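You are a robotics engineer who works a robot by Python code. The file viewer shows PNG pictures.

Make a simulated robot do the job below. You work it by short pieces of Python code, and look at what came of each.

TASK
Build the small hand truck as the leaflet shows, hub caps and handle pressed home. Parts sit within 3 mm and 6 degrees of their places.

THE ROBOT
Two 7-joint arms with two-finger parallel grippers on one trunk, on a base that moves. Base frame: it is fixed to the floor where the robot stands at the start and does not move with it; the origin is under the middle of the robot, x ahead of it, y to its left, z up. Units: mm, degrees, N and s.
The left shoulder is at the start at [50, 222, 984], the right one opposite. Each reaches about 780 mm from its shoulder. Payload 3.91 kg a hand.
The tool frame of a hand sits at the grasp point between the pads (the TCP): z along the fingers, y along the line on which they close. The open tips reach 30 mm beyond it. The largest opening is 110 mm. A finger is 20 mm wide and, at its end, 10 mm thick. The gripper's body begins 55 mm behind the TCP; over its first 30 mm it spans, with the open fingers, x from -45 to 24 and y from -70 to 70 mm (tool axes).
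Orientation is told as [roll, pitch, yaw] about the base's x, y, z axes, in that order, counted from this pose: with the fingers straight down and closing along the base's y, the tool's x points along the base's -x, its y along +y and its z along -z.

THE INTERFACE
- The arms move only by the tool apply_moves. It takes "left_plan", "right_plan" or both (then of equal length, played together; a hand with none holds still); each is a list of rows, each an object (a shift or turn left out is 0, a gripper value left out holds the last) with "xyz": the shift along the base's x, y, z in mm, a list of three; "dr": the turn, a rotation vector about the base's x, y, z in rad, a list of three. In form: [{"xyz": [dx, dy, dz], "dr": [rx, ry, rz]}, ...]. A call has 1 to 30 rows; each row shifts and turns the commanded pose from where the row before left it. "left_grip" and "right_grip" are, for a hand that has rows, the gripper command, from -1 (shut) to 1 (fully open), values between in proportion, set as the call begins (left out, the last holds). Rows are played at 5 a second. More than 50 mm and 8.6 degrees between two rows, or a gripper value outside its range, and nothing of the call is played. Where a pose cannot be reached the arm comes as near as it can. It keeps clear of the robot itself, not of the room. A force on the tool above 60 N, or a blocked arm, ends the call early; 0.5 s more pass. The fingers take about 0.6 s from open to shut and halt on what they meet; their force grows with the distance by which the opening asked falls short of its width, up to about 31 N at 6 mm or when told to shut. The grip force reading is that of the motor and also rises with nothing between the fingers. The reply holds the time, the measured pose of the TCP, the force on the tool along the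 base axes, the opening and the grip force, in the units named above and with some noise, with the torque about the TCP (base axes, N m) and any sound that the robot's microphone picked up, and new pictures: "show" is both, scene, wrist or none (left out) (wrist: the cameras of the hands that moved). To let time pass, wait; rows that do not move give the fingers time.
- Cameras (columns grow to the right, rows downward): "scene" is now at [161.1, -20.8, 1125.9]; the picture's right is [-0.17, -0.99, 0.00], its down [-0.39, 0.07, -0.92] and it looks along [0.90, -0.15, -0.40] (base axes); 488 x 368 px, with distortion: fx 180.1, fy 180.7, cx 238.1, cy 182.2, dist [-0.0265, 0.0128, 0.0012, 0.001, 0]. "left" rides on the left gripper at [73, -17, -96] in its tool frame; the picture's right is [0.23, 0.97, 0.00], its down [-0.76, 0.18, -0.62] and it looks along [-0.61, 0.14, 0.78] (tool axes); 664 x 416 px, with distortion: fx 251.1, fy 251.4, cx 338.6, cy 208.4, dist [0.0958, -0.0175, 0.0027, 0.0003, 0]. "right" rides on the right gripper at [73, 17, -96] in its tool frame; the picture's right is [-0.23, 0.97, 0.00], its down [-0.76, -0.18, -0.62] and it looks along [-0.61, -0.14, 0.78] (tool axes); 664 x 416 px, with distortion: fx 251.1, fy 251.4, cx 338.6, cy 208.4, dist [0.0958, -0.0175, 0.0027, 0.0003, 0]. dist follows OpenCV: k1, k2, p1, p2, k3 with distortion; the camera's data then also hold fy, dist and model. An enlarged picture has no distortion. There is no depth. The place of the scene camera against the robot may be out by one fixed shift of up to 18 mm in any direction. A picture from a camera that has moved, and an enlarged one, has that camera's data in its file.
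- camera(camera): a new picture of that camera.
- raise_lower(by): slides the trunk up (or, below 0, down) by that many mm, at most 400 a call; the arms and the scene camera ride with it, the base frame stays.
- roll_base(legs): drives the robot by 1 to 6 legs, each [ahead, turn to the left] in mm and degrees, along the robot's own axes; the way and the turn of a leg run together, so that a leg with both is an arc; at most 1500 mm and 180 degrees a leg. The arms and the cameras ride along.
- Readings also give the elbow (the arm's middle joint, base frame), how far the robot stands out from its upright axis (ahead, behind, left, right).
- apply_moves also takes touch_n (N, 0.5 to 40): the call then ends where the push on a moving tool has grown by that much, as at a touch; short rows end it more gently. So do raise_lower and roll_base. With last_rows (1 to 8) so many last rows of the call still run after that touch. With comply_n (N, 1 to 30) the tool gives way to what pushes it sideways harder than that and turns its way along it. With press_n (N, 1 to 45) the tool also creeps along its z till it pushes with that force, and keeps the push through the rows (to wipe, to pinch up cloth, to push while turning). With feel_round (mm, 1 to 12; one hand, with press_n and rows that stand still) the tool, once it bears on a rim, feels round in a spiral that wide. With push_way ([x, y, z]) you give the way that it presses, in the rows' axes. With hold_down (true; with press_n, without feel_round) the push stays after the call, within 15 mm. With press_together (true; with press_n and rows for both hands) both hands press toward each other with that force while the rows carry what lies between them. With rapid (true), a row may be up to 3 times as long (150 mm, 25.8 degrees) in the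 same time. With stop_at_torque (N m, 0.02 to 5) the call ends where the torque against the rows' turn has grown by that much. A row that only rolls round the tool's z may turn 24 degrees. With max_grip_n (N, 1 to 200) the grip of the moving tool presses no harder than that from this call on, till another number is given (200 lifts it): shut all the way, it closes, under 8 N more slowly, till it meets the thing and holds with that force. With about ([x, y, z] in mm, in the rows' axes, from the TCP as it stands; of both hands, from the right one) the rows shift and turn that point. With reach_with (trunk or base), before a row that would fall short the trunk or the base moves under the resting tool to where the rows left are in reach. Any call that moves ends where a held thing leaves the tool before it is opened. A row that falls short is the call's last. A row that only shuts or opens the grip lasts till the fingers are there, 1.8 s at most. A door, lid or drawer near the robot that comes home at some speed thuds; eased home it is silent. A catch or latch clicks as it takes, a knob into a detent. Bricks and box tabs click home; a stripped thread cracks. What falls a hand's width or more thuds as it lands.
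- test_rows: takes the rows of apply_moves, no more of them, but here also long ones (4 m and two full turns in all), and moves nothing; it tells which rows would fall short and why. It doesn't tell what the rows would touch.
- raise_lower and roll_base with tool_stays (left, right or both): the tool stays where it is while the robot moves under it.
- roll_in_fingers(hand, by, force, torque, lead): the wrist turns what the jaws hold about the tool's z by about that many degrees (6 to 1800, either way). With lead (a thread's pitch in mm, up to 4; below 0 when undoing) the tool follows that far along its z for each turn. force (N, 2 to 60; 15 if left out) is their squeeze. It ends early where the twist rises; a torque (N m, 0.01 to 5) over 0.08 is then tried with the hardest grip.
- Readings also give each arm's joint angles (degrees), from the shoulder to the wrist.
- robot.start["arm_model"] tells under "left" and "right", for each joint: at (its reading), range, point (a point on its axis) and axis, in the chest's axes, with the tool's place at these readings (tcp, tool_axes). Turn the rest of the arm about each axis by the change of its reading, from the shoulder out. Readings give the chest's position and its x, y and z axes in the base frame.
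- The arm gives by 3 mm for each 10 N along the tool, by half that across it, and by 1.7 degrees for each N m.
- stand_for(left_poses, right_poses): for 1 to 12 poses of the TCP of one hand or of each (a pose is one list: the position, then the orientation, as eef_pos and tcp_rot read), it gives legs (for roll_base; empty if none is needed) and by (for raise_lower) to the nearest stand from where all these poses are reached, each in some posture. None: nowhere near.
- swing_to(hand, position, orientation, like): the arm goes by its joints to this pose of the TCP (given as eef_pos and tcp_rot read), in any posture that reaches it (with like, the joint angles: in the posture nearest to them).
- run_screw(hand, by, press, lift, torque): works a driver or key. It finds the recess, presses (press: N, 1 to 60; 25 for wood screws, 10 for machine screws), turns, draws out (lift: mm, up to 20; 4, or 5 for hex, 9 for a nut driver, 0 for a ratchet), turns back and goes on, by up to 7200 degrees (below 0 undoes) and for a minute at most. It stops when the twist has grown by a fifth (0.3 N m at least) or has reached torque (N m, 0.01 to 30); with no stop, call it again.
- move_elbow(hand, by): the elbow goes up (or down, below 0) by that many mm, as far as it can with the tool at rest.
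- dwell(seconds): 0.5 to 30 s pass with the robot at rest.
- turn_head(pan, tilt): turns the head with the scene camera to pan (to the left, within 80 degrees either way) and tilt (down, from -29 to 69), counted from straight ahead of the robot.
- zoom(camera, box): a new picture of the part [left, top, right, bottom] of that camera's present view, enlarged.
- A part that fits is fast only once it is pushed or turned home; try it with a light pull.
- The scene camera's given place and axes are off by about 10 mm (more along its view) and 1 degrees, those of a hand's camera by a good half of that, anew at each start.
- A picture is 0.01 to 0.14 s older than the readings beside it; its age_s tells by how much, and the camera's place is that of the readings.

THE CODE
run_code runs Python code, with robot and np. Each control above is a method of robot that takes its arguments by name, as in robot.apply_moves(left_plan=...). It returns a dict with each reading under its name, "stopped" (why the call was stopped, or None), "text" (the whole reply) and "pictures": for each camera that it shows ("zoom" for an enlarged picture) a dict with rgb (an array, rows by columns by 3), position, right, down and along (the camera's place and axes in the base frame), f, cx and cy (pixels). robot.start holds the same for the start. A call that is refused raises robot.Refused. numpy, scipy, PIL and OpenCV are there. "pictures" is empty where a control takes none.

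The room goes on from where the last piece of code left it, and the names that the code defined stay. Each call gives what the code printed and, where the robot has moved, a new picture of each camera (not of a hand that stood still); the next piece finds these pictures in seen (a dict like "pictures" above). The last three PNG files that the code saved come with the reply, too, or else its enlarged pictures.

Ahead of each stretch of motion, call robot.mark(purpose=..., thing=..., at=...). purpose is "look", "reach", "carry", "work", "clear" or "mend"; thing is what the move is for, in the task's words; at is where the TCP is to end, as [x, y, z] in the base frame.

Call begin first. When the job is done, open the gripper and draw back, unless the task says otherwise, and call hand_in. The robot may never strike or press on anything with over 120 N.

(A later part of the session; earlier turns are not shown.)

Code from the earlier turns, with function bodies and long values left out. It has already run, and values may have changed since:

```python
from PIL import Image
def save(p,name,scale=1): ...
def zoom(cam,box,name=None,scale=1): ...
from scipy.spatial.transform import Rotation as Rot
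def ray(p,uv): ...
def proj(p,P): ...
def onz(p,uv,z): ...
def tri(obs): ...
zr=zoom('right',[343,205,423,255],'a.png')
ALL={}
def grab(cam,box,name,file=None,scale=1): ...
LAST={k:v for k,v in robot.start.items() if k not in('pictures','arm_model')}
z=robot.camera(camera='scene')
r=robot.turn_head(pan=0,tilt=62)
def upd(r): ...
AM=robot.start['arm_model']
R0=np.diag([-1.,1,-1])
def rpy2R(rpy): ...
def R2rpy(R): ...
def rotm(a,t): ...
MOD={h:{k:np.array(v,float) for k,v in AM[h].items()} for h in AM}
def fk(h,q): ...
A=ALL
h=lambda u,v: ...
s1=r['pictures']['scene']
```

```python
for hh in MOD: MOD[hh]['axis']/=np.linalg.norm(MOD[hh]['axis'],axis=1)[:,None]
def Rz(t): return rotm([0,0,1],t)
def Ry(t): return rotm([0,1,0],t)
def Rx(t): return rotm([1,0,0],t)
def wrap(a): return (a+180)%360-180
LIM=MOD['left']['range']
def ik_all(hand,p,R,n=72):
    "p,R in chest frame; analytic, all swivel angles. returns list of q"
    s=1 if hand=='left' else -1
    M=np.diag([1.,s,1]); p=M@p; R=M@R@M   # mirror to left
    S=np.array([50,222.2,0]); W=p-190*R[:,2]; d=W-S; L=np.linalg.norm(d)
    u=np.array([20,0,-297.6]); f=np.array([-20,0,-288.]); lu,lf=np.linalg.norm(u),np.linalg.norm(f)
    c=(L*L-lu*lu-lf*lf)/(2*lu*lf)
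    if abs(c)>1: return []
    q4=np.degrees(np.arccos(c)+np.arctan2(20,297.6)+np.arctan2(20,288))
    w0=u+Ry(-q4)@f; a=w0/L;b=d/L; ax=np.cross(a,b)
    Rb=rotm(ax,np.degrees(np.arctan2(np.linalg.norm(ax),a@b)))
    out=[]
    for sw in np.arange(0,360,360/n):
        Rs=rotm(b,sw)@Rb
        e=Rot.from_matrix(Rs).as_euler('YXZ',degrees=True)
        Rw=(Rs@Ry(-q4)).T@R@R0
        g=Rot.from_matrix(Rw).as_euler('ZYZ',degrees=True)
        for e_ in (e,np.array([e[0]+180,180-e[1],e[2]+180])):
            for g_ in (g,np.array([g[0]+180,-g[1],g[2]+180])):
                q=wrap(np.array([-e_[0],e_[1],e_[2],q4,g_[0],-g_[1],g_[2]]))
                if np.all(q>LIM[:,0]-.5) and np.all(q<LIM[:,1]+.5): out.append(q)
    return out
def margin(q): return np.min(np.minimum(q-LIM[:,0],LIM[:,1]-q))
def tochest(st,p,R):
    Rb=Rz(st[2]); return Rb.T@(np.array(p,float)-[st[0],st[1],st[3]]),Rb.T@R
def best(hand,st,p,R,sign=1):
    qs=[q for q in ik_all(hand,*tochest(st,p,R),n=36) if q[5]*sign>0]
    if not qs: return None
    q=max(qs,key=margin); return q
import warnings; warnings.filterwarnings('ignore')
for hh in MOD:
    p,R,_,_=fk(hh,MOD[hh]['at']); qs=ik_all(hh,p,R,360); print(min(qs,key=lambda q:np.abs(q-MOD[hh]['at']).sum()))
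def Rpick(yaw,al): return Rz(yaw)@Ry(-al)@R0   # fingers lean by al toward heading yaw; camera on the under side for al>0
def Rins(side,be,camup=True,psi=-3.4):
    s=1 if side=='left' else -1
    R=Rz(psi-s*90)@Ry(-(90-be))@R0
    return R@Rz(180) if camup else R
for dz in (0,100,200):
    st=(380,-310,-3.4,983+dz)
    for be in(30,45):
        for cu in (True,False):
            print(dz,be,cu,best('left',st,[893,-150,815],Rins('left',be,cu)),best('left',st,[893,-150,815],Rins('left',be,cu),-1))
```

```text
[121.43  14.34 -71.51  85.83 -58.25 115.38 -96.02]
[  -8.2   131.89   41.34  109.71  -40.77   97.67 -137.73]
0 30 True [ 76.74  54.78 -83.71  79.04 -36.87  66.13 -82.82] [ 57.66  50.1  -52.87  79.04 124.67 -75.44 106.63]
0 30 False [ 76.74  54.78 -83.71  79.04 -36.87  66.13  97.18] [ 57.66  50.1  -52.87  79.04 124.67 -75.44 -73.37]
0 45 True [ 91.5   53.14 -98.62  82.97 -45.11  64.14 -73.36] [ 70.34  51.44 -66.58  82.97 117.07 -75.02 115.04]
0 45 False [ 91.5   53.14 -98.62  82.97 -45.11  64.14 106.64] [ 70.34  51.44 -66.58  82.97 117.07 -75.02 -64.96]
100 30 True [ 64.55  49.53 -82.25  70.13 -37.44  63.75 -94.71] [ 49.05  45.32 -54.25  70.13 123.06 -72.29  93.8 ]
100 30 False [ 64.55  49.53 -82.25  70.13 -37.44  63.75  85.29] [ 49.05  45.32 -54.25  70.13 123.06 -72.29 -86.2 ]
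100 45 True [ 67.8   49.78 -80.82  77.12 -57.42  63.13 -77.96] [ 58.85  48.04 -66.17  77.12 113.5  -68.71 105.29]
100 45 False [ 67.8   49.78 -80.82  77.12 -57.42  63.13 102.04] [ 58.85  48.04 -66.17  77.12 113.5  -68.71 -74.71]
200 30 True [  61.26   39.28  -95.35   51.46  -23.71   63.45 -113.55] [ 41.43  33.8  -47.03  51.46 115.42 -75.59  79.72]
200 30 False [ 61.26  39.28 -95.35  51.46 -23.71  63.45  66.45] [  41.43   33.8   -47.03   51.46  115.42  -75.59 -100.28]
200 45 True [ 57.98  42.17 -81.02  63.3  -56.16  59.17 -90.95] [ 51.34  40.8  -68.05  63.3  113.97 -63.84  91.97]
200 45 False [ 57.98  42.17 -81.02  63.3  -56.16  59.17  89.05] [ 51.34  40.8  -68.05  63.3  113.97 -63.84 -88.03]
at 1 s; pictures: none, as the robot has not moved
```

```python
T={'spL':[1220,35,760],'wheelB':[1043,-347,765],'wash1':[1098,-159,765],'wash2':[1095,-202,762],'capL':[930,180,760],'grip':[1190,6,760],'bar':[922,20,760]}
def reach(hand,st,P,al):
    res=[]
    for yaw in range(-90,91,15):
        R=Rpick(yaw,al); q=best(hand,st,np.array(P)-20*R[:,2],R)
        if q is not None: res.append((round(min(margin(q),q[3]-15)),yaw))
    return max(res) if res else None
for dz in (0,100):
  for hd in (-3,-25,-45):
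    st=(390,-300,hd,983+dz)
    print(dz,hd,{k:reach('left',st,P,30) for k,P in T.items()})
for P,al,yaw in (([1210,35,780],30,0),([1090,-159,785],30,0),([1035,-340,785],30,-30),([1180,6,780],30,0)):
    print(P,robot.stand_for(left_poses=[P+list(R2rpy(Rpick(yaw,al)))])['text'].replace('\n',' '))
print(robot.stand_for(left_poses=[[1060,-100,785,0,-30,0]],right_poses=[[1035,-540,785,0,-30,0]])['text'])
print(robot.stand_for(left_poses=[[1100,-100,785,0,-30,0]],right_poses=[[1075,-540,785,0,-30,0]])['text'])
print(robot.stand_for(left_poses=[[1140,-100,785,0,-30,0]],right_poses=[[1115,-540,785,0,-30,0]])['text'])
```

```text
0 -3 {'spL': None, 'wheelB': (25, -15), 'wash1': (32, 0), 'wash2': (32, 0), 'capL': (47, 30), 'grip': None, 'bar': (45, -75)}
0 -25 {'spL': None, 'wheelB': (45, -15), 'wash1': (45, 15), 'wash2': (47, 0), 'capL': (43, 15), 'grip': (20, 15), 'bar': (45, -75)}
0 -45 {'spL': (19, 30), 'wheelB': (39, 0), 'wash1': (52, -75), 'wash2': (49, -75), 'capL': (46, 15), 'grip': (42, 30), 'bar': (36, -45)}
100 -3 {'spL': None, 'wheelB': (21, -15), 'wash1': (25, 0), 'wash2': (21, 0), 'capL': (42, 75), 'grip': None, 'bar': (53, -75)}
100 -25 {'spL': None, 'wheelB': (41, -15), 'wash1': (45, 0), 'wash2': (42, 0), 'capL': (48, 75), 'grip': (2, 15), 'bar': (54, -90)}
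100 -45 {'spL': (3, 15), 'wheelB': (47, -90), 'wash1': (48, -75), 'wash2': (52, -75), 'capL': (44, -30), 'grip': (33, 30), 'bar': (37, 90)}
[1210, 35, 780] legs: [[375.0, 0.0], [0.0, -60.0]] by: 0.0
[1090, -159, 785] legs: [[0.0, -26.6], [503.1, 0.0], [0.0, 11.6]] by: 0.0
[1035, -340, 785] legs: [[0.0, -45.0], [636.4, 0.0], [0.0, 45.0]] by: 0.0
[1180, 6, 780] legs: [[0.0, -11.3], [382.4, 0.0], [0.0, -48.7]] by: 0.0
legs: [[0.0, -33.7], [540.8, 0.0], [0.0, 33.7]]
by: 0.0
legs: [[0.0, -33.7], [540.8, 0.0], [0.0, 33.7]]
by: 0.0
legs: [[0.0, -33.7], [540.8, 0.0], [0.0, 33.7]]
by: 0.0
at 1 s; pictures: scene
```

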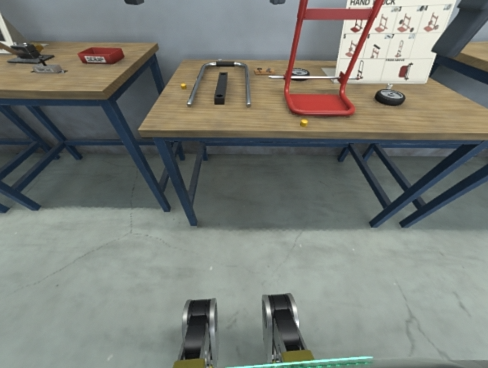

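```python
def probe(st):
    L=[];Rr=[]
    for hand,lst,s in(('left',L,1),('right',Rr,-1)):
        for az in(0,80):
            d=Rz(st[2]+s*az)@np.array([1,0,0.]); S=np.array([st[0],st[1],st[3]])+Rz(st[2])@np.array([50,s*222,0])
            lst.append([float(x) for x in list(S+d*755)+list(R2rpy(Rpick(st[2]+s*az,85)))])
    a=robot.stand_for(left_poses=L,right_poses=Rr)
    if a['legs'] is None: return None
    x,y,hd=LAST['robot x, y, heading']
    for d,t in a['legs']:
        x+=d*np.cos(np.radians(hd));y+=d*np.sin(np.radians(hd));hd+=t
    return round(x),round(y),round(hd),a['by']
for st in[(450,-300,-45,983),(450,-300,-30,983),(450,-225,-45,983),(450,-300,-60,983),(525,-300,0,983),(525,-75,0,983),(450,-300,0,1183),(450,-300,30,983),(450,-600,0,983),(375,-300,-90,983)]:
    print(st,probe(st))
```

```text
(450, -300, -45, 983) None
(450, -300, -30, 983) None
(450, -225, -45, 983) None
(450, -300, -60, 983) None
(525, -300, 0, 983) None
(525, -75, 0, 983) None
(450, -300, 0, 1183) None
(450, -300, 30, 983) None
(450, -600, 0, 983) None
(375, -300, -90, 983) (377, -375, -90, 0.0)
at 1 s; pictures: scene
```

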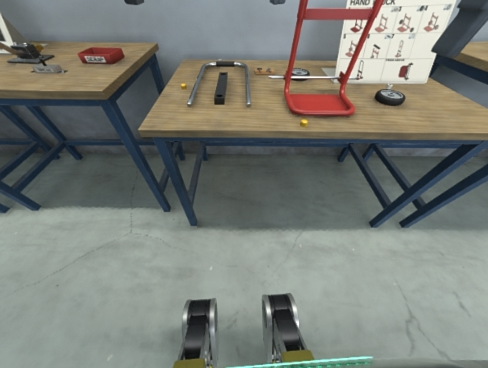

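```python
def probe(st,rr=715):
    L=[];Rr=[]
    for hand,lst,s in(('left',L,1),('right',Rr,-1)):
        for az in(0,70):
            d=Rz(st[2]+s*az)@np.array([1,0,0.]); S=np.array([st[0],st[1],st[3]])+Rz(st[2])@np.array([50,s*222,0])
            lst.append([float(x) for x in list(S+d*rr)+list(R2rpy(Rpick(st[2]+s*az,80)))])
    a=robot.stand_for(left_poses=L,right_poses=Rr)
    if a['legs'] is None: return None
    x,y,hd=LAST['robot x, y, heading']
    for d,t in a['legs']:
        x+=d*np.cos(np.radians(hd));y+=d*np.sin(np.radians(hd));hd+=t
    return round(x),round(y),round(hd),a['by']
for st in[(450,-300,0,983),(450,-300,-45,983),(450,-300,-30,983),(450,-225,-45,983),(450,-300,-60,983),(525,-300,0,983),(450,-300,0,1183),(450,-300,30,983)]:
    print(st,probe(st,715),probe(st,735))
```

```text
(450, -300, 0, 983) (451, -300, 0, 0.0) (451, -300, 0, 0.0)
(450, -300, -45, 983) None None
(450, -300, -30, 983) None None
(450, -225, -45, 983) None None
(450, -300, -60, 983) None None
(525, -300, 0, 983) None None
(450, -300, 0, 1183) None None
(450, -300, 30, 983) None None
at 1 s; pictures: scene
```

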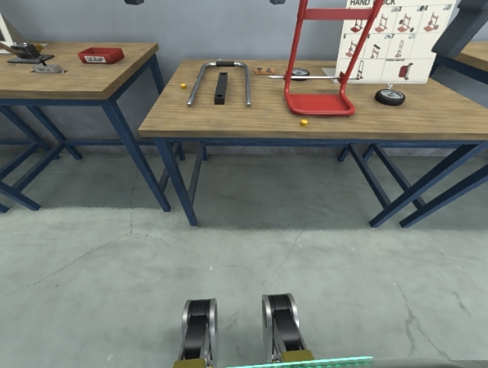

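```python
for st in[(375,-300,-45,983),(375,-450,-45,983),(375,-600,-45,983),(375,-600,-60,983),(375,-300,-45,1083),(375,-300,-45,1183),(375,-300,0,1183),(450,-300,0,1083),(450,-300,-15,983),(450,-75,-30,983)]:
    print(st,probe(st,735))
```

```text
(375, -300, -45, 983) None
(375, -450, -45, 983) None
(375, -600, -45, 983) None
(375, -600, -60, 983) (377, -600, -60, 0.0)
(375, -300, -45, 1083) None
(375, -300, -45, 1183) None
(375, -300, 0, 1183) (376, -300, 0, 200.0)
(450, -300, 0, 1083) None
(450, -300, -15, 983) (451, -300, -15, 0.0)
(450, -75, -30, 983) None
at 1 s; pictures: scene
```

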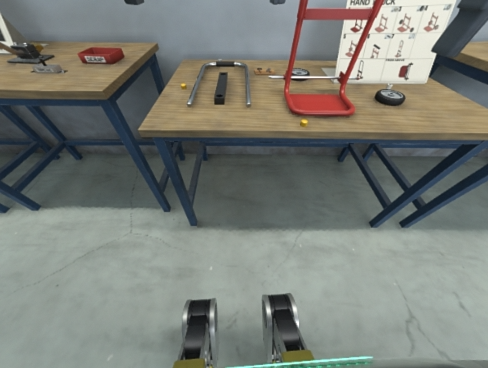

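```python
for st in[(375,-600,-30,983),(375,-300,-30,1183),(375,-300,-60,1183),(375,-600,-60,1183),(375,-600,-30,1183),(375,-300,0,1083),(450,-75,0,1183),(450,-75,-60,983),(450,-600,-15,983),(450,-600,0,983)]:
    print(st,probe(st,735))
```

```text
(375, -600, -30, 983) (377, -600, -30, 0.0)
(375, -300, -30, 1183) None
(375, -300, -60, 1183) None
(375, -600, -60, 1183) None
(375, -600, -30, 1183) None
(375, -300, 0, 1083) (451, -300, 0, 0.0)
(450, -75, 0, 1183) None
(450, -75, -60, 983) None
(450, -600, -15, 983) None
(450, -600, 0, 983) (452, -599, 0, 0.0)
at 1 s; pictures: scene
```

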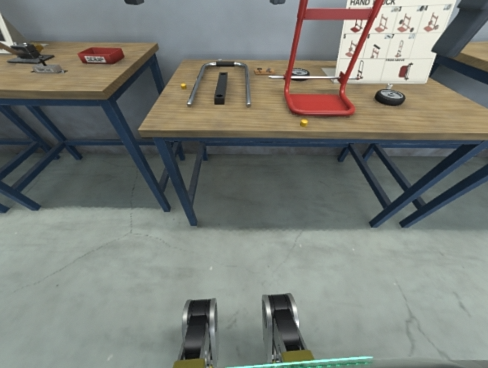

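```python
robot.mark(purpose='reach',thing='far spacer',at=[1210,35,780])
r=upd(robot.roll_base(legs=[[0,-38],[330,0]])); print(r['text'])
r=upd(robot.turn_head(pan=38,tilt=30)); print(r['robot x, y, heading'],r['head pan, tilt'],r['chest position']); save(r['pictures']['scene'],'a.png',2)
print({a:b for a,b in r['pictures']['scene'].items() if a!='rgb'})
```

```text
time: 5.5
left_eef_pos: [543.4, -401.4, 1084.1]
left_tcp_rot: [0.0, 0.0, -38.9]
left_force: [0.6, -0.3, -0.2]
left_torque: [-0.05, -0.02, 0.01]
left_grip_width: 110.2
left_gripper_force: 0.1
left_joint angles: [121.6, 14.3, -71.8, 85.8, -58.1, 115.2, -96.2]
left_elbow: [668.5, -180.2, 1141.2]
right_eef_pos: [347.4, -603.7, 1051.5]
right_tcp_rot: [-0.1, -0.1, -39.0]
right_force: [1.2, 0.5, -0.6]
right_torque: [-0.03, 0.01, -0.01]
right_grip_width: 110.0
right_gripper_force: 0.1
right_joint angles: [-8.4, 131.7, 41.6, 109.7, -40.9, 97.8, -137.6]
right_elbow: [62.9, -606.7, 1182.7]
trunk travel left (down, up): [-226.0, 257.0]
robot x, y, heading: [262.4, -208.8, -38.6]
stands out: [386.0, 293.0, 344.0, 510.0]
chest position: [262.9, -206.8, 983.8]
chest axes: [[0.7784, -0.6278, -0.0002], [0.6278, 0.7784, 0.0], [0.0002, -0.0001, 1.0]]
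head pan, tilt: [-2.9, 50.3]
[262.9, -209.2, -38.6] [38.0, 30.0] [263.2, -207.1, 983.9]
{'position': array([ 413.1, -235.5, 1112.2]), 'right': array([-0.01, -1.  ,  0.  ]), 'down': array([-0.5 ,  0.01, -0.87]), 'along': array([ 0.87, -0.01, -0.5 ]), 'f': 180.1, 'cx': 238.1, 'cy': 182.2, 'fy': 180.7, 'dist': array([-0.03,  0.01,  0.  ,  0.  ,  0.  ]), 'model': 'radial', 'age_s': 0.091}
at 7 s; pictures: scene, right, left, a.png
```

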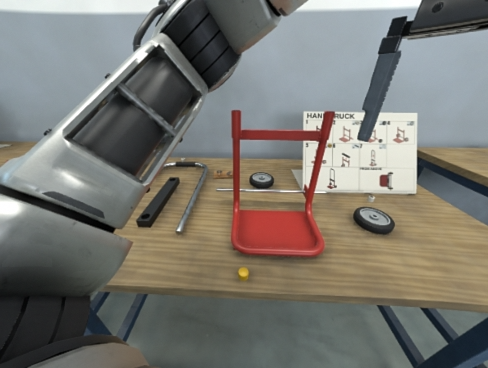

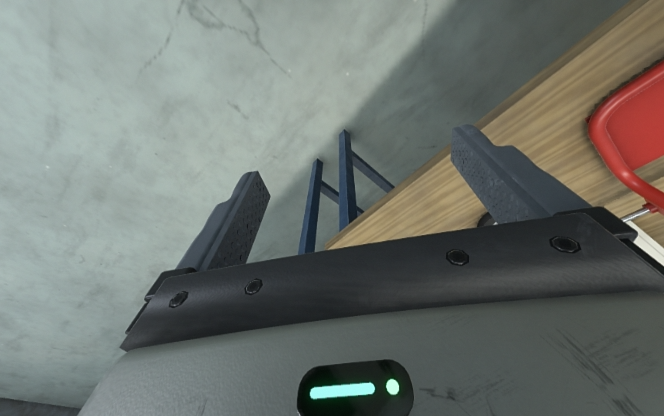

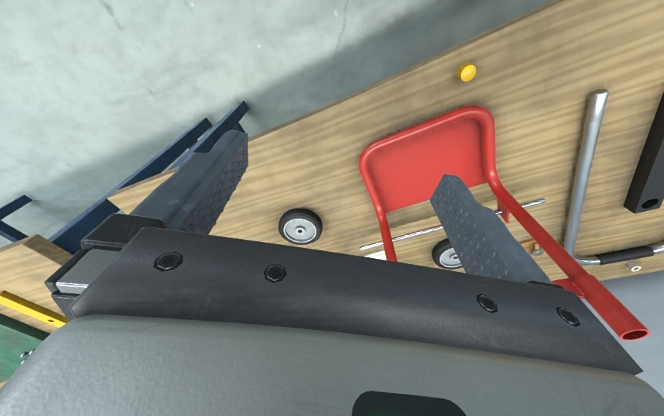

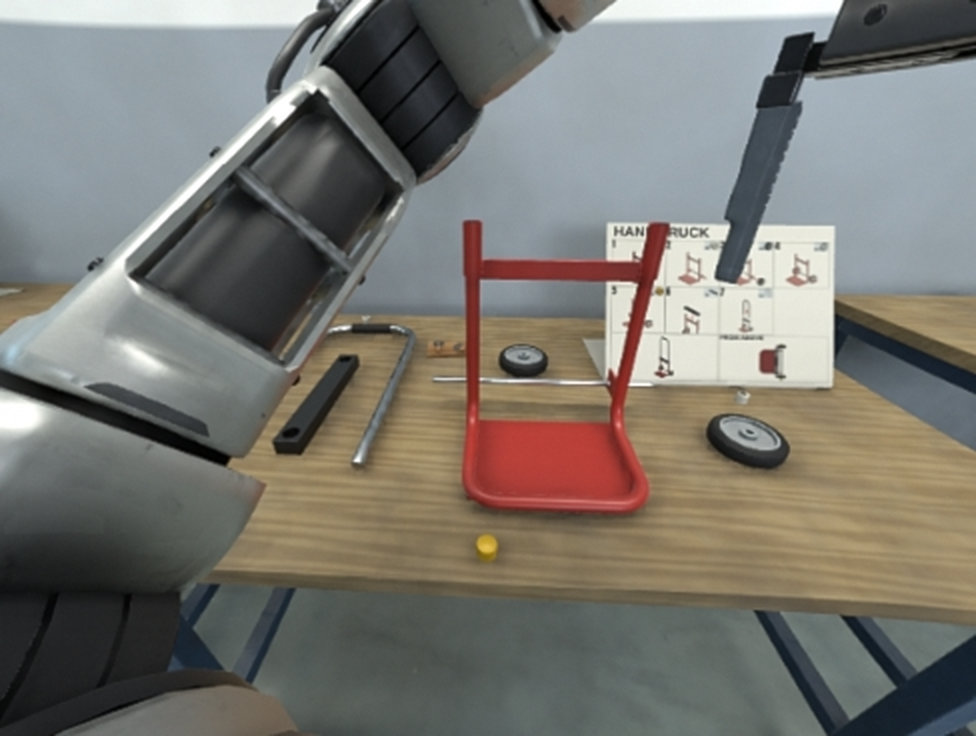

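```python
from PIL import ImageDraw
SZ={'scene':(488,368),'left':(664,416),'right':(664,416)}
def gz(cam,uv,name,mag=6):
    W,H=SZ[cam]; w,hh=W/mag,H/mag
    x0=min(max(uv[0]-w/2,0),W-w); y0=min(max(uv[1]-hh/2,0),H-hh)
    return grab(cam,[x0,y0,x0+w,y0+hh],name)
def montage(items,file,cols=3,cell=400):
    "items: (picture name, centre uv, half size px[, marks])"
    rows=(len(items)+cols-1)//cols; M=Image.new('RGB',(cols*cell,rows*cell))
    for i,it in enumerate(items):
        n,c,hs=it[:3]; im=Image.fromarray(ALL[n]['rgb']); s=cell/(2*hs); x0,y0=c[0]-hs,c[1]-hs
        t=im.transform((cell,cell),Image.AFFINE,(1/s,0,x0+.5,0,1/s,y0+.5),Image.BICUBIC); d=ImageDraw.Draw(t)
        step=10 if hs<=50 else 20 if hs<=110 else 50
        for u in range(int(np.ceil(x0/step))*step,int(x0+2*hs),step):
            d.line([((u-x0)*s,0),((u-x0)*s,6)],fill='cyan'); d.text(((u-x0)*s-8,7),str(u),fill='cyan')
        for v in range(int(np.ceil(y0/step))*step,int(y0+2*hs),step):
            d.line([(0,(v-y0)*s),(6,(v-y0)*s)],fill='cyan'); d.text((8,(v-y0)*s-5),str(v),fill='cyan')
        if len(it)>3:
            for u,v in it[3]: d.rectangle([(u-x0)*s-.5,(v-y0)*s-.5,(u-x0)*s+.5,(v-y0)*s+.5],fill=(0,255,0))
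        d.text((cell-110,cell-14),f'{i} {n}',fill='yellow'); M.paste(t,((i%cols)*cell,(i//cols)*cell))
    M.save(file); MON[file]=(items,cols,cell)
MON={}
def mpx(file,X,Y):
    items,cols,cell=MON[file]; i=int(Y//cell)*cols+int(X//cell); n,c,hs=items[i][:3]; s=cell/(2*hs)
    return n,(c[0]-hs+(X%cell)/s,c[1]-hs+(Y%cell)/s)
sp={'capR':(243,272),'hubR':(374,217),'hubB':(262,177),'spR':(372,197),'spL':(183,159),'axL':(217,190),'postL':(236,111),'postR':(329,112),'barN':(145,216),'barF':(172,180),'axR':(326,192),'wash':(224,173)}
for k,uv in sp.items(): gz('scene',uv,'s2_'+k)
lp={'capR':(468,73),'hubR':(300,230),'hubB':(450,257),'spL':(635,268),'axL':(544,201),'axR':(362,248),'postL':(635,335),'barF':(651,203),'wash':(535,252)}
for k,uv in lp.items(): gz('left',uv,'l2_'+k)
print(np.array([ALL['s2_'+k]['position'] for k in sp]).std(0),np.array([ALL['l2_'+k]['position'] for k in lp]).std(0),np.array([ALL['l2_'+k]['along'] for k in lp]).std(0)*1000)
grab('scene',None,'s2');grab('left',None,'l2')
def xfer(n0,uv,n1):
    o,v=ray(ALL[n0],uv); return proj(ALL[n1],o+v*600)[0]
montage([('s2_'+k,xfer('s2',uv,'s2_'+k),50) for k,uv in sp.items()],'a.png',4,300)
montage([('l2_'+k,xfer('l2',uv,'l2_'+k),90) for k,uv in lp.items()],'b.png',3,360)
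gz('scene',(335,152),'s2_leaf'); save(ALL['s2_leaf'],'c.png',2)
```

```text
[0. 0. 0.] [0. 0. 0.] [0. 0. 0.]
at 7 s; pictures: a.png, b.png, c.png
```

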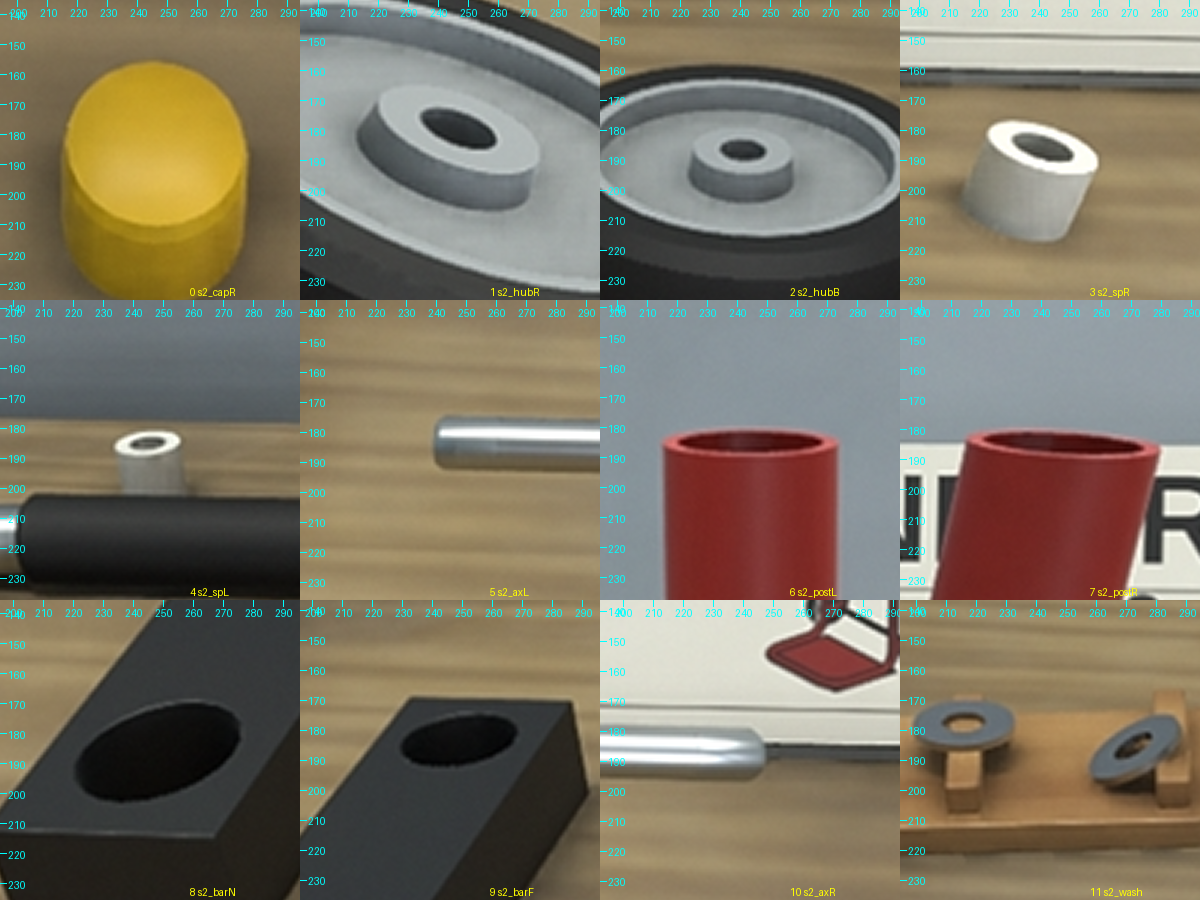

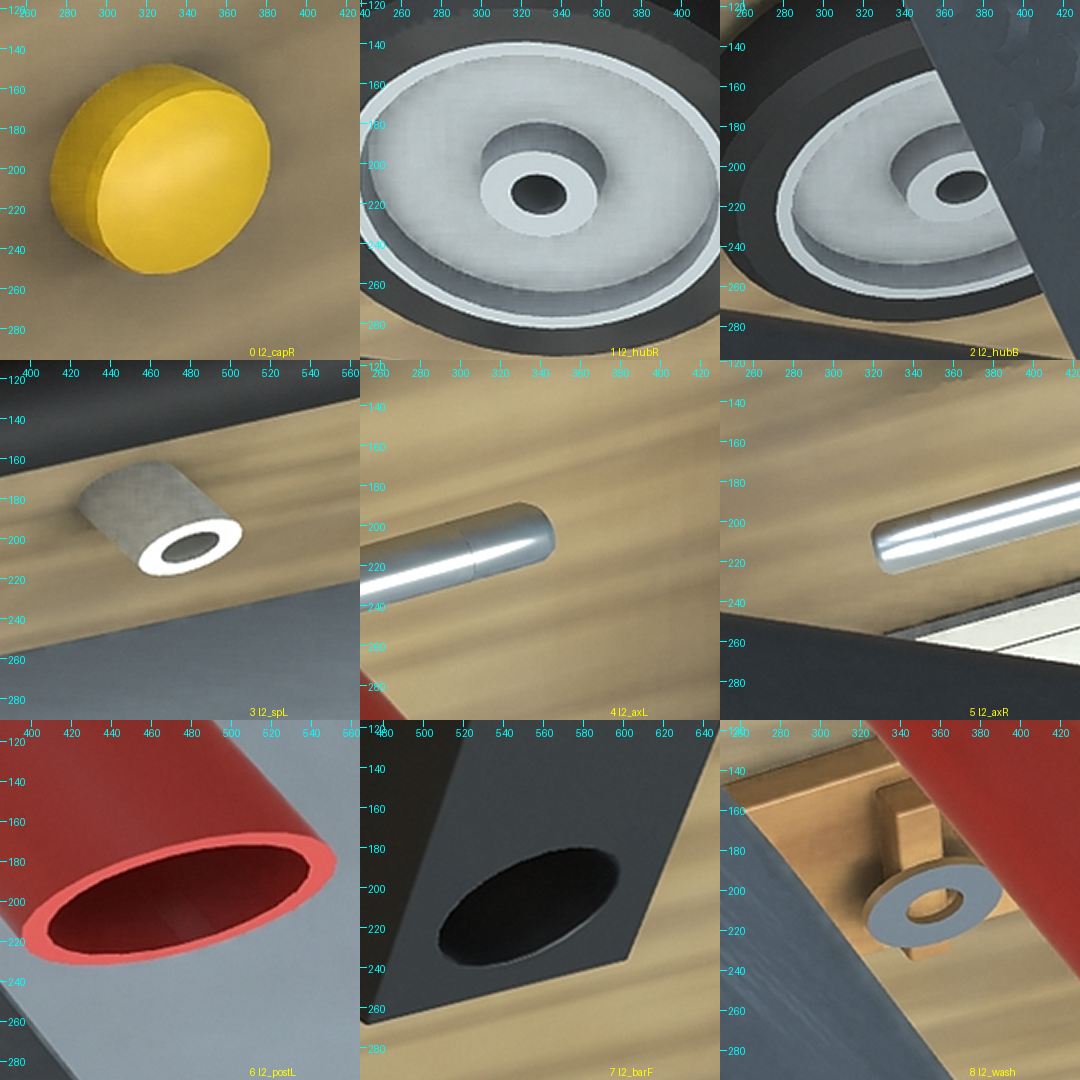

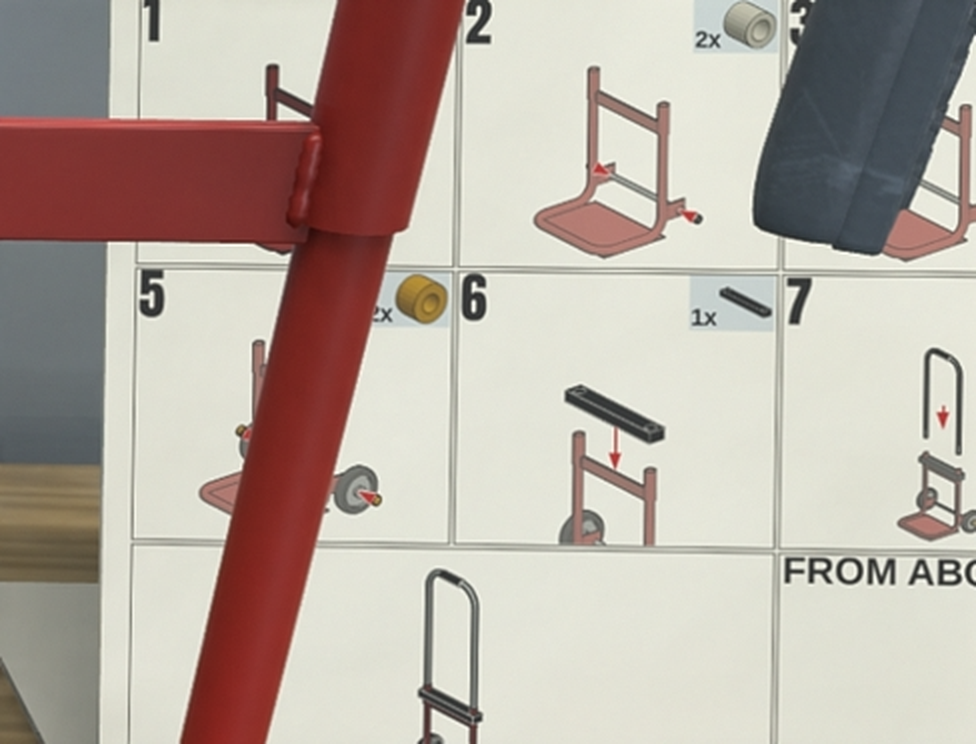

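```python
OBS=[]
def add(file,lst):
    for pt,X,Y in lst:
        n,uv=mpx(file,X,Y); OBS.append((pt,n,uv))
add('a.png',[('capR',157,144.5),('hubR',458.5,129),('hubB',743,150),('spR',1042.5,147),('spL',148,443.5),('axL',436,442),('postL',751,442.5),('postR',1062.5,445),('barN',158,752),('barF',459,741),('axR',762,754.5),('w1',963.5,722),('w2',1134.5,746.5)])
add('b.png',[('capR',183.5,181.5),('hubR',538.5,194),('hubB',961,187),('spL',190,547.5),('axL',545,530),('axR',877,549),('postL',179,899),('barF',529.5,907.5),('w1',934.5,905.5)])
def tri_pt(pt,f=lambda n:ALL[n]): return tri([(f(n),uv) for p,n,uv in OBS if p==pt])
PT={}
for pt in sorted({o[0] for o in OBS}):
    if sum(o[0]==pt for o in OBS)>1: PT[pt],e=tri_pt(pt); print(pt,PT[pt],e)
for pt,ref in(('spR','spL'),('postR','postL'),('barN','barF'),('w2','w1')):
    n,uv=[(n,uv) for p,n,uv in OBS if p==pt][0]; PT[pt]=onz(ALL[n],uv,PT[ref][2])
def findtile(prefix,P):
    bestn=None
    for n in ALL:
        if n.startswith(prefix) and n[len(prefix)].isdigit():
            uv=proj(ALL[n],P)[0];H,W=ALL[n]['rgb'].shape[:2];m=min(uv[0],uv[1],W-uv[0],H-uv[1])
            if bestn is None or m>bestn[0]: bestn=(m,n,uv)
    return bestn[1],bestn[2]
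keys=['capR','hubR','hubB','spR','spL','axL','postL','postR','barN','barF','axR','w1']
montage([findtile('s0_',PT[k])+(60,) for k in keys],'a.png',4,300)
montage([findtile('s1_',PT[k])+(60,) for k in keys],'b.png',4,300)
```

```text
axL [ 857.78 -178.84  830.29] [1.03, 1.03]
axR [ 842.87 -498.49  827.54] [1.12, 1.12]
barF [967.78 -13.45 803.69] [1.35, 1.35]
capR [ 619.67 -249.35  798.14] [1.58, 1.58]
hubB [ 982.86 -329.31  803.09] [0.99, 0.99]
hubR [ 766.74 -598.13  802.8 ] [1.73, 1.73]
postL [ 811.13 -237.17 1054.17] [0.15, 0.15]
spL [1183.08    5.74  793.14] [1.17, 1.17]
w1 [1044.8  -171.43  795.5 ] [1.09, 1.09]
at 7 s; pictures: a.png, b.png
```

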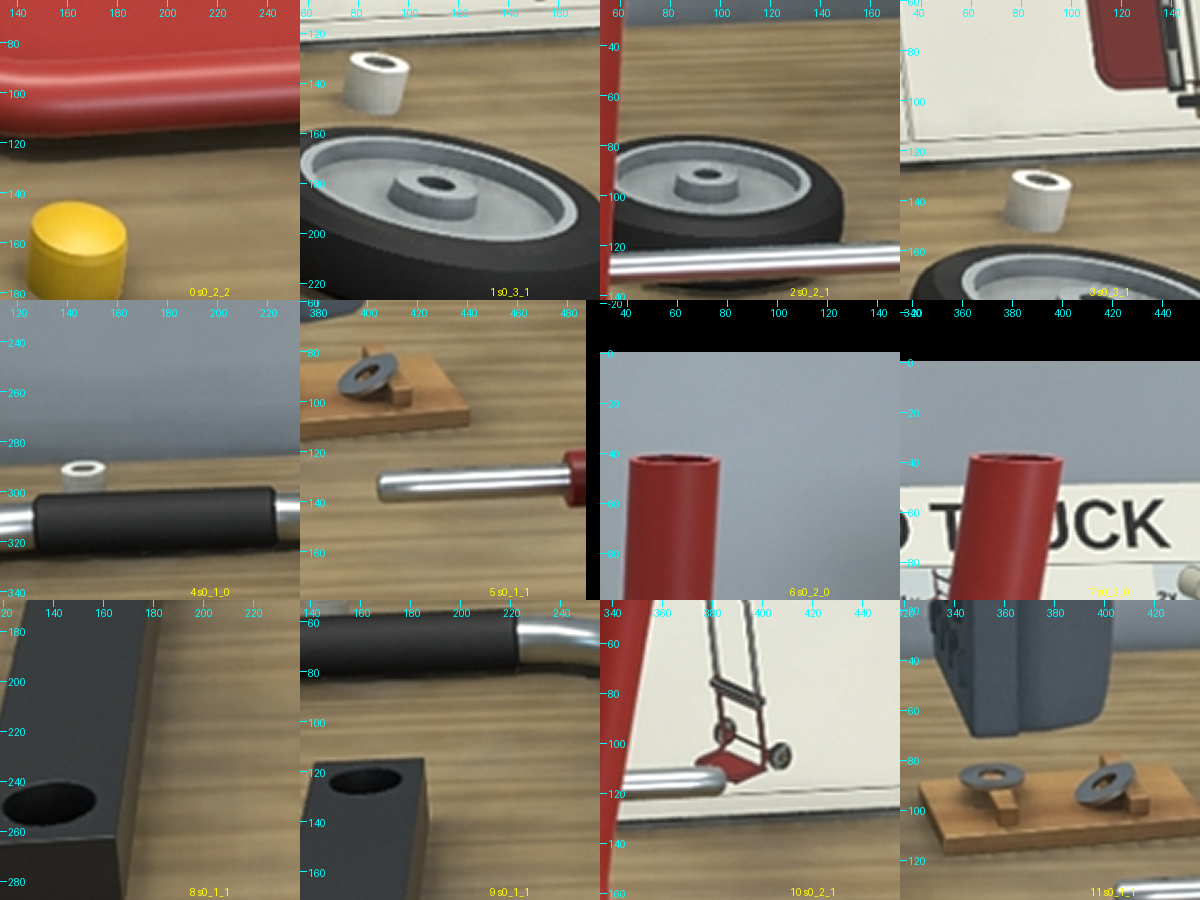

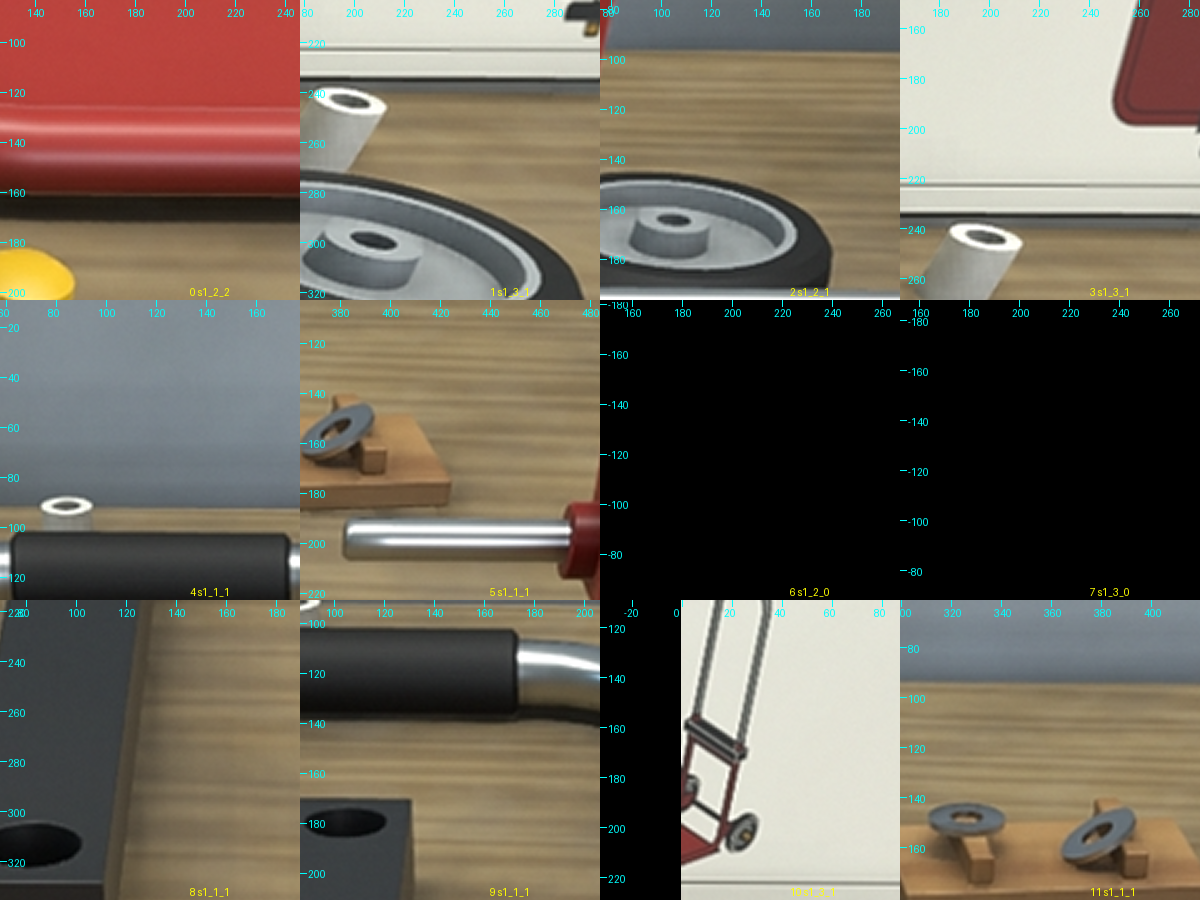

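```python
add('a.png',[('capR',78.5,228),('hubR',436,184),('hubB',707,174),('spR',1041.5,180),('spL',83.5,468.5),('axL',379,488),('postL',675,459.5),('postR',1016,459),('barN',49.5,804),('barF',365.5,780.5),('axR',721,780.5),('w1',991.5,775),('w2',1105.5,782)])
add('b.png',[('hubR',373,241),('hubB',673.5,220.5),('spR',986,238),('spL',67,506),('axL',344.5,539.5),('barF',346,822),('w1',966,817),('w2',1097,832.5)])
from scipy.optimize import least_squares
# stands: picture name -> stand id
STAND={}
for n in ALL: STAND[n]=0 if n[1] in '01' else 1
zr['cam']='right';zr['state']=dict(robot.start);ALL['r0_cap']=zr;STAND['r0_cap']=0;OBS.append(('capR','r0_cap',(339,221)))
CAL={'scene':np.zeros(6),'left':np.zeros(6),'right':np.zeros(6),'shift':np.zeros(3),'st':{}}
def cpose(n,cal):
    p=ALL[n];c=cal[p['cam']];R=np.stack([p['right'],p['down'],p['along']],1)
    o=p['position']+R@c[3:];R=R@Rot.from_rotvec(np.radians(c[:3])).as_matrix()
    if p['cam']=='scene': o=o+Rz(p['state']['robot x, y, heading'][2])@cal['shift']
    s=cal['st'].get(STAND.get(n))
    if s is not None:
        b=np.array(list(p['state']['robot x, y, heading'][:2])+[0]);Q=Rz(s[2]);o=b+Q@(o-b)+[s[0],s[1],0];R=Q@R
    return o,R
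def cp(n):
    p=dict(ALL[n]);o,R=cpose(n,CAL);p.update(position=o,right=R[:,0],down=R[:,1],along=R[:,2]);return p
def bundle(ref,sig_st=(15,15,1.5),extra=None,verbose=True):
    names=sorted({o[0] for o in OBS if sum(x[0]==o[0] for x in OBS)>1}); ob=[o for o in OBS if o[0] in names]
    pics=sorted({o[1] for o in ob}); sts=sorted({STAND[n] for n in pics}-{ref})
    for k in names:
        if k not in PT: PT[k]=tri_pt(k,cp)[0]
    def unpack(x):
        cal={'scene':x[:6],'left':x[6:12],'right':x[12:18],'shift':x[18:21],'st':{s:x[21+3*i:24+3*i] for i,s in enumerate(sts)}}
        return cal,dict(zip(names,x[21+3*len(sts):].reshape(-1,3)))
    sig=np.array([.7,.7,.7,6,6,10]+[.4,.4,.4,3.5,3.5,6]*2+[8,8,8]+list(sig_st)*len(sts))
    def res(x):
        cal,P=unpack(x);cs={n:cpose(n,cal) for n in pics};out=[]
        for pt,n,uv in ob:
            o,R=cs[n];c=(P[pt]-o)@R;p=ALL[n];w=1.5 if pt.startswith('ax') else .4
            out+=[(p['f']*c[0]/c[2]+p['cx']-uv[0])/w,(p.get('fy',p['f'])*c[1]/c[2]+p['cy']-uv[1])/.4]
        out=np.concatenate([out,x[:len(sig)]/sig])
        return np.concatenate([out,extra(cal,P)]) if extra else out
    x0=np.concatenate([CAL['scene'],CAL['left'],CAL['right'],CAL['shift']]+[CAL['st'].get(s,np.zeros(3)) for s in sts]+[PT[k] for k in names])
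    s=least_squares(res,x0,x_scale='jac');cal,P=unpack(s.x);CAL.update(cal);PT.update(P)
    sd=np.sqrt(np.diag(np.linalg.inv(s.jac.T@s.jac)));cs,Ps=unpack(sd)
    e=s.fun[:2*len(ob)].reshape(-1,2);print('cost',round(s.cost,1),'rms',e.std().round(2),'worst',[(ob[i][0],ob[i][1],e[i].round(1)) for i in np.argsort(-np.abs(e).max(1))[:4]])
    if verbose:
        for k in cal: print(k,cal[k],'+-',cs[k])
        for k in P: print(k,P[k],'+-',Ps[k])
def ex(cal,P): return np.array([P['hubR'][2]-P['hubB'][2],P['spR'][2]-P['spL'][2],P['axL'][2]-P['axR'][2],P['postL'][2]-P['postR'][2],P['barN'][2]-P['barF'][2]])/.2
bundle(1,extra=ex,sig_st=(.01,.01,.001),verbose=False)
bundle(1,extra=ex)
print({k:v for k,v in ALL['s2_capR'].items() if k in('f','fy','cx','cy')})
```

```text
cost 13.2 rms 0.38 worst [('axR', 's2_axR', array([-0.9,  0.7])), ('axL', 's0_1_1', array([-0.5, -0.9])), ('w2', 's0_1_1', array([-0.8, -0.4])), ('w2', 's1_1_1', array([0.8, 0.4]))]
cost 10.4 rms 0.36 worst [('axR', 's2_axR', array([-0.9,  0.6])), ('axL', 's0_1_1', array([-0.5, -0.9])), ('axL', 'l2_axL', array([-0.8, -0.4])), ('w2', 's1_1_1', array([0.7, 0.4]))]
scene [  0.28   0.45   0.21  -6.46   7.85 -10.41] +- [0.03 0.05 0.03 4.53 1.38 2.13]
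left [ 0.15  0.13  0.49 -1.25  0.74 -1.07] +- [0.07 0.05 0.05 3.03 2.95 4.91]
right [-0.02 -0.1   0.01 -0.79  0.21  0.35] +- [0.33 0.36 0.4  3.21 2.97 5.93]
shift [-3.87  8.03 -4.1 ] +- [4.82 4.23 4.4 ]
st {0: array([10.8 , -5.65,  0.03])} +- {0: array([5.28, 6.4 , 0.03])}
axL [ 895.11 -161.43  798.75] +- [10.47  5.62  8.77]
axR [ 871.05 -510.05  798.84] +- [10.06  3.8   8.77]
barF [1016.23   19.17  771.31] +- [12.69  8.74  9.24]
barN [801.69  33.61 771.28] +- [8.79 8.97 9.24]
capR [ 633.32 -236.76  761.36] +- [5.96 4.46 9.41]
hubB [1023.27 -327.39  774.13] +- [12.85  3.48  9.2 ]
hubR [ 785.16 -615.63  774.15] +- [8.53 5.21 9.2 ]
postL [ 845.22 -225.7  1044.2 ] +- [9.57 4.63 5.05]
postR [ 829.81 -438.74 1044.15] +- [9.45 3.31 5.05]
spL [1247.77   36.68  762.74] +- [17.07  9.1   9.4 ]
spR [ 894.69 -686.38  762.72] +- [10.53  6.4   9.4 ]
w1 [1095.42 -155.67  764.3 ] +- [14.19  5.74  9.37]
w2 [1086.32 -196.59  762.13] +- [14.06  5.1   9.42]
{'f': 1071.0, 'cx': 215.1, 'cy': -349.2}
at 7 s; pictures: none, as the robot has not moved
```

```python
bundle(1,extra=ex,sig_st=(1.5,1.5,.1))
from scipy.ndimage import map_coordinates,gaussian_filter
def basis(n):
    n=np.array(n,float);n/=np.linalg.norm(n);a=np.cross(n,[0,0,1.] if abs(n[2])<.9 else [0,1.,0]);a/=np.linalg.norm(a);return a,np.cross(n,a),n
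def circ(c,n,r,N=48,arc=(0,360)):
    a,b,_=basis(n);t=np.radians(np.linspace(arc[0],arc[1],N,endpoint=False))[:,None];return np.array(c)+r*(a*np.cos(t)+b*np.sin(t))
def edges(n,uv,nrm,w=3):
    p=ALL[n]
    if 'g' not in p: p['g']=gaussian_filter(p['rgb'].astype(np.float32),(.6,.6,0))
    s=np.arange(-w,w+.01,.2);Q=uv[:,None]+nrm[:,None]*s[None,:,None]
    V=np.stack([map_coordinates(p['g'][...,k],[Q[...,1],Q[...,0]],order=3,mode='nearest') for k in range(3)],-1)
    G=np.linalg.norm(np.gradient(V,axis=1),axis=2);i=G.argmax(1);H,W=p['g'].shape[:2]
    ok=(i>0)&(i<len(s)-1)&(G.max(1)>.8)&(uv[:,0]>1)&(uv[:,0]<W-2)&(uv[:,1]>1)&(uv[:,1]<H-2)
    return Q[np.arange(len(uv)),i],ok
def rays(p,uv):
    v=((uv[:,0]-p['cx'])/p['f'])[:,None]*p['right']+((uv[:,1]-p['cy'])/p.get('fy',p['f']))[:,None]*p['down']+p['along'];return v/np.linalg.norm(v,axis=1)[:,None]
def fitcirc(n,c,nr,r,w=3,arc=(0,360),fixr=False,its=3):
    "circle in the known plane through c; returns centre, radius, rms, edge px"
    p=cp(n);c=np.array(c,float);a,b,nr=basis(nr)
    for it in range(its):
        uv=proj(p,circ(c,nr,r,64,arc));t=proj(p,circ(c,nr,r,64,(arc[0]+1,arc[1]+1)))-uv;t/=np.linalg.norm(t,axis=1)[:,None]
        E,ok=edges(n,uv,t[:,::-1]*[1,-1],w if it<its-1 else min(w,2));E=E[ok];v=rays(p,E);X=p['position']+v*(((c-p['position'])@nr)/(v@nr))[:,None]-c;X=np.stack([X@a,X@b],1)
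        s=least_squares(lambda x:np.linalg.norm(X-x[:2],axis=1)-(r if fixr else x[2]),[0,0,r],loss='cauchy',f_scale=.12);c=c+a*s.x[0]+b*s.x[1];r=r if fixr else s.x[2]
    return c,r,float(np.median(np.abs(s.fun))),E
UP=np.array([0,0,1.])
for n,k,rs in[('l2_spL','spL',(4.5,8)),('s2_spR','spR',(4.5,8)),('l2_hubR','hubR',(4.7,10,32.5)),('s2_hubR','hubR',(4.7,10)),('l2_capR','capR',(10,)),('l2_postL','postL',(9,11)),('s2_barN','barN',(12,)),('l2_barF','barF',(12,)),('l2_wash','w1',(4.7,12))]:
    for r_ in rs:
        c,rr,e,_=fitcirc(n,PT[k],UP,r_);print(n,c,round(2*rr,2),round(e,2))
p=cp('s2_axL');print('axle dia',17.5/p['f']*((PT['axL']-p['position'])@p['along']))
print(np.linalg.norm(PT['axL']-PT['axR']),np.linalg.norm(PT['postL']-PT['postR']),np.linalg.norm(PT['barF']-PT['barN']))
montage([('l2_hubR',(330,208),150,proj(cp('l2_hubR'),circ(PT['hubR']-[0,0,13],UP,45))),('s2_hubR',(244,186),150,proj(cp('s2_hubR'),circ(PT['hubR']-[0,0,13],UP,45)))],'a.png',2,600)
for n,uv in(('s2',(100,286)),('s2',(487,305)),('l2',(250,140)),('l2',(555,2))): print(onz(cp(n),uv,748))
for uv in((303,193.5),(416,194)): print('leaf',onz(cp('s2'),uv,748))
```

```text
cost 12.5 rms 0.37 worst [('axL', 's0_1_1', array([-0.5, -0.9])), ('axR', 's2_axR', array([-0.9,  0.6])), ('w2', 's1_1_1', array([0.8, 0.5])), ('axL', 'l2_axL', array([-0.8, -0.4]))]
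scene [  0.28   0.44   0.2  -13.34   6.29  -8.83] +- [0.03 0.05 0.03 2.94 1.15 1.15]
left [ 0.14  0.13  0.48 -1.39  1.23  0.97] +- [0.07 0.05 0.05 2.78 2.95 4.74]
right [-0.22 -0.28  0.07 -2.21  1.79  0.62] +- [0.31 0.32 0.4  2.93 2.87 5.9 ]
shift [-3.23  3.16 -7.62] +- [2.16 3.13 4.03]
st {0: array([0.95, 0.2 , 0.03])} +- {0: array([1.41, 1.44, 0.03])}
axL [ 906.24 -157.34  788.71] +- [6.75 3.13 5.62]
axR [ 881.71 -514.01  788.81] +- [6.61 3.23 5.62]
barF [1030.16   27.48  760.63] +- [7.63 3.87 5.77]
barN [810.61  42.19 760.6 ] +- [6.11 3.88 5.77]
capR [ 638.41 -234.46  750.44] +- [4.93 2.91 5.81]
hubB [1037.43 -327.1   763.52] +- [7.69 2.91 5.76]
hubR [ 793.84 -622.06  763.54] +- [6.01 3.63 5.76]
postL [ 855.18 -223.09 1039.84] +- [6.39 2.96 4.41]
postR [ 839.51 -441.08 1039.79] +- [6.5  3.11 4.42]
spL [1267.11   45.45  751.87] +- [9.36 4.04 5.84]
spR [ 905.94 -694.44  751.85] +- [6.85 4.08 5.85]
w1 [1111.22 -151.4   753.47] +- [8.22 3.19 5.82]
w2 [1101.91 -193.26  751.26] +- [8.23 3.08 5.86]
l2_spL [1266.97   45.45  751.87] 10.18 0.06
l2_spL [1266.95   45.47  751.87] 18.21 0.05
s2_spR [ 905.85 -694.34  751.85] 10.0 0.01
s2_spR [ 905.8  -694.35  751.85] 18.13 0.0
l2_hubR [ 794.04 -622.11  763.54] 10.39 0.03
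l2_hubR [ 793.99 -622.08  763.54] 21.95 0.05
l2_hubR [ 793.26 -621.48  763.54] 67.52 0.06
s2_hubR [ 793.74 -621.97  763.54] 10.25 0.0
s2_hubR [ 793.73 -621.92  763.54] 21.99 0.03
l2_capR [ 638.69 -234.55  750.44] 20.91 0.03
l2_postL [ 855.34 -223.25 1039.84] 19.54 0.04
l2_postL [ 854.3  -223.7  1039.84] 21.66 0.13
s2_barN [810.9  42.2 760.6] 24.6 0.08
l2_barF [1029.91   27.18  760.63] 24.63 0.08
l2_wash [1111.41 -151.41  753.47] 10.59 0.03
l2_wash [1111.43 -151.41  753.47] 24.94 0.03
axle dia 9.64561331315563
357.51992015908525 218.55790158183171 220.03686833648845
[614.39  53.79 748.  ]
[ 568.74 -672.58  748.  ]
[ 576.57 -592.87  748.  ]
[ 606.93 -129.28  748.  ]
leaf [ 937.92 -463.84  748.  ]
leaf [ 926.11 -873.92  748.  ]
at 7 s; pictures: a.png
```

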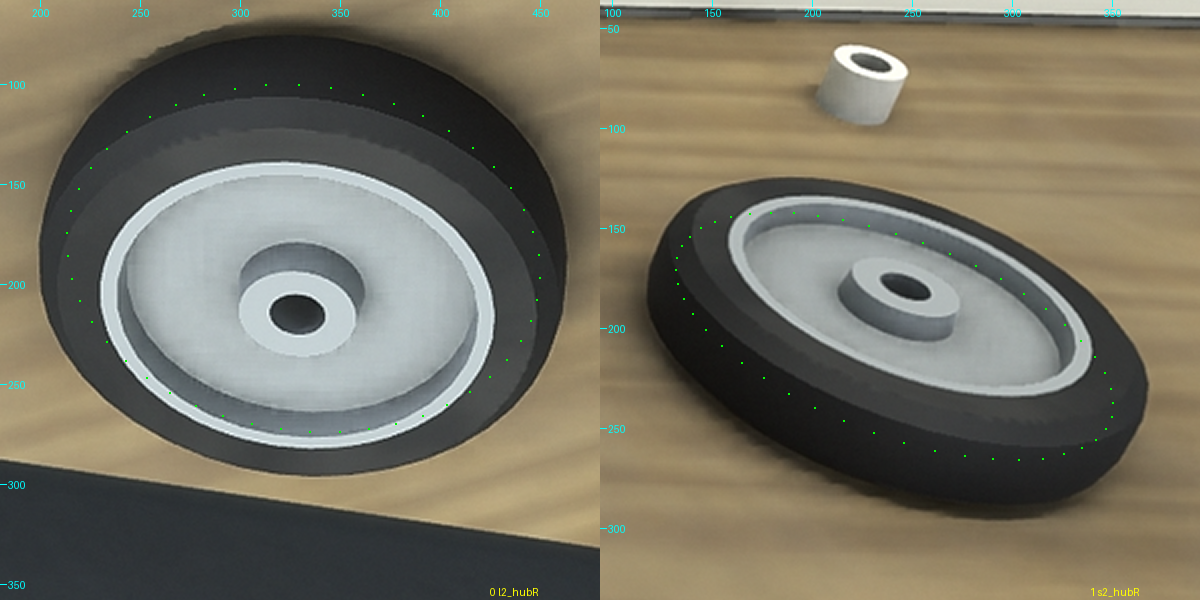

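```python
ZT=737.
print('grip',onz(cp('l2'),(620,255),ZT+12),onz(cp('s2'),(186,164),ZT+12))
grab('left',[190,110,290,172],'lf_a','a.png');grab('left',[400,155,500,217],'lf_b','b.png')
grab('scene',[335,95,405,148],'s2_lfing','c.png');STAND['s2_lfing']=1
robot.mark(purpose='reach',thing='far spacer',at=[1255,41,768])
r=upd(robot.roll_base(legs=[[40,38.6],[77,0],[20,-56]])); print(r['text'])
```

```text
grip [1200.34   10.52  749.  ] [1205.6    15.77  749.  ]
time: 12.4
left_eef_pos: [606.8, -494.9, 1085.4]
left_tcp_rot: [0.0, 0.0, -55.0]
left_force: [-0.1, 0.3, 0.0]
left_torque: [0.03, 0.01, -0.02]
left_grip_width: 110.2
left_gripper_force: 0.0
left_joint angles: [121.6, 14.4, -71.8, 85.8, -58.1, 115.2, -96.2]
left_elbow: [787.8, -316.2, 1141.0]
right_eef_pos: [363.2, -632.4, 1052.4]
right_tcp_rot: [0.1, 0.1, -55.1]
right_force: [-0.7, 0.7, 0.6]
right_torque: [-0.03, -0.04, 0.0]
right_grip_width: 110.0
right_gripper_force: 0.1
right_joint angles: [-8.4, 131.7, 41.6, 109.7, -40.9, 97.8, -137.6]
right_elbow: [89.1, -558.3, 1186.2]
trunk travel left (down, up): [-226.0, 257.0]
robot x, y, heading: [389.9, -226.1, -55.2]
stands out: [386.0, 293.0, 344.0, 510.0]
chest position: [391.1, -230.4, 982.3]
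chest axes: [[0.5735, -0.8192, -0.0001], [0.8192, 0.5735, 0.0001], [0.0, -0.0001, 1.0]]
head pan, tilt: [38.0, 30.0]
at 12 s; pictures: scene, right, left, a.png, b.png, c.png
```

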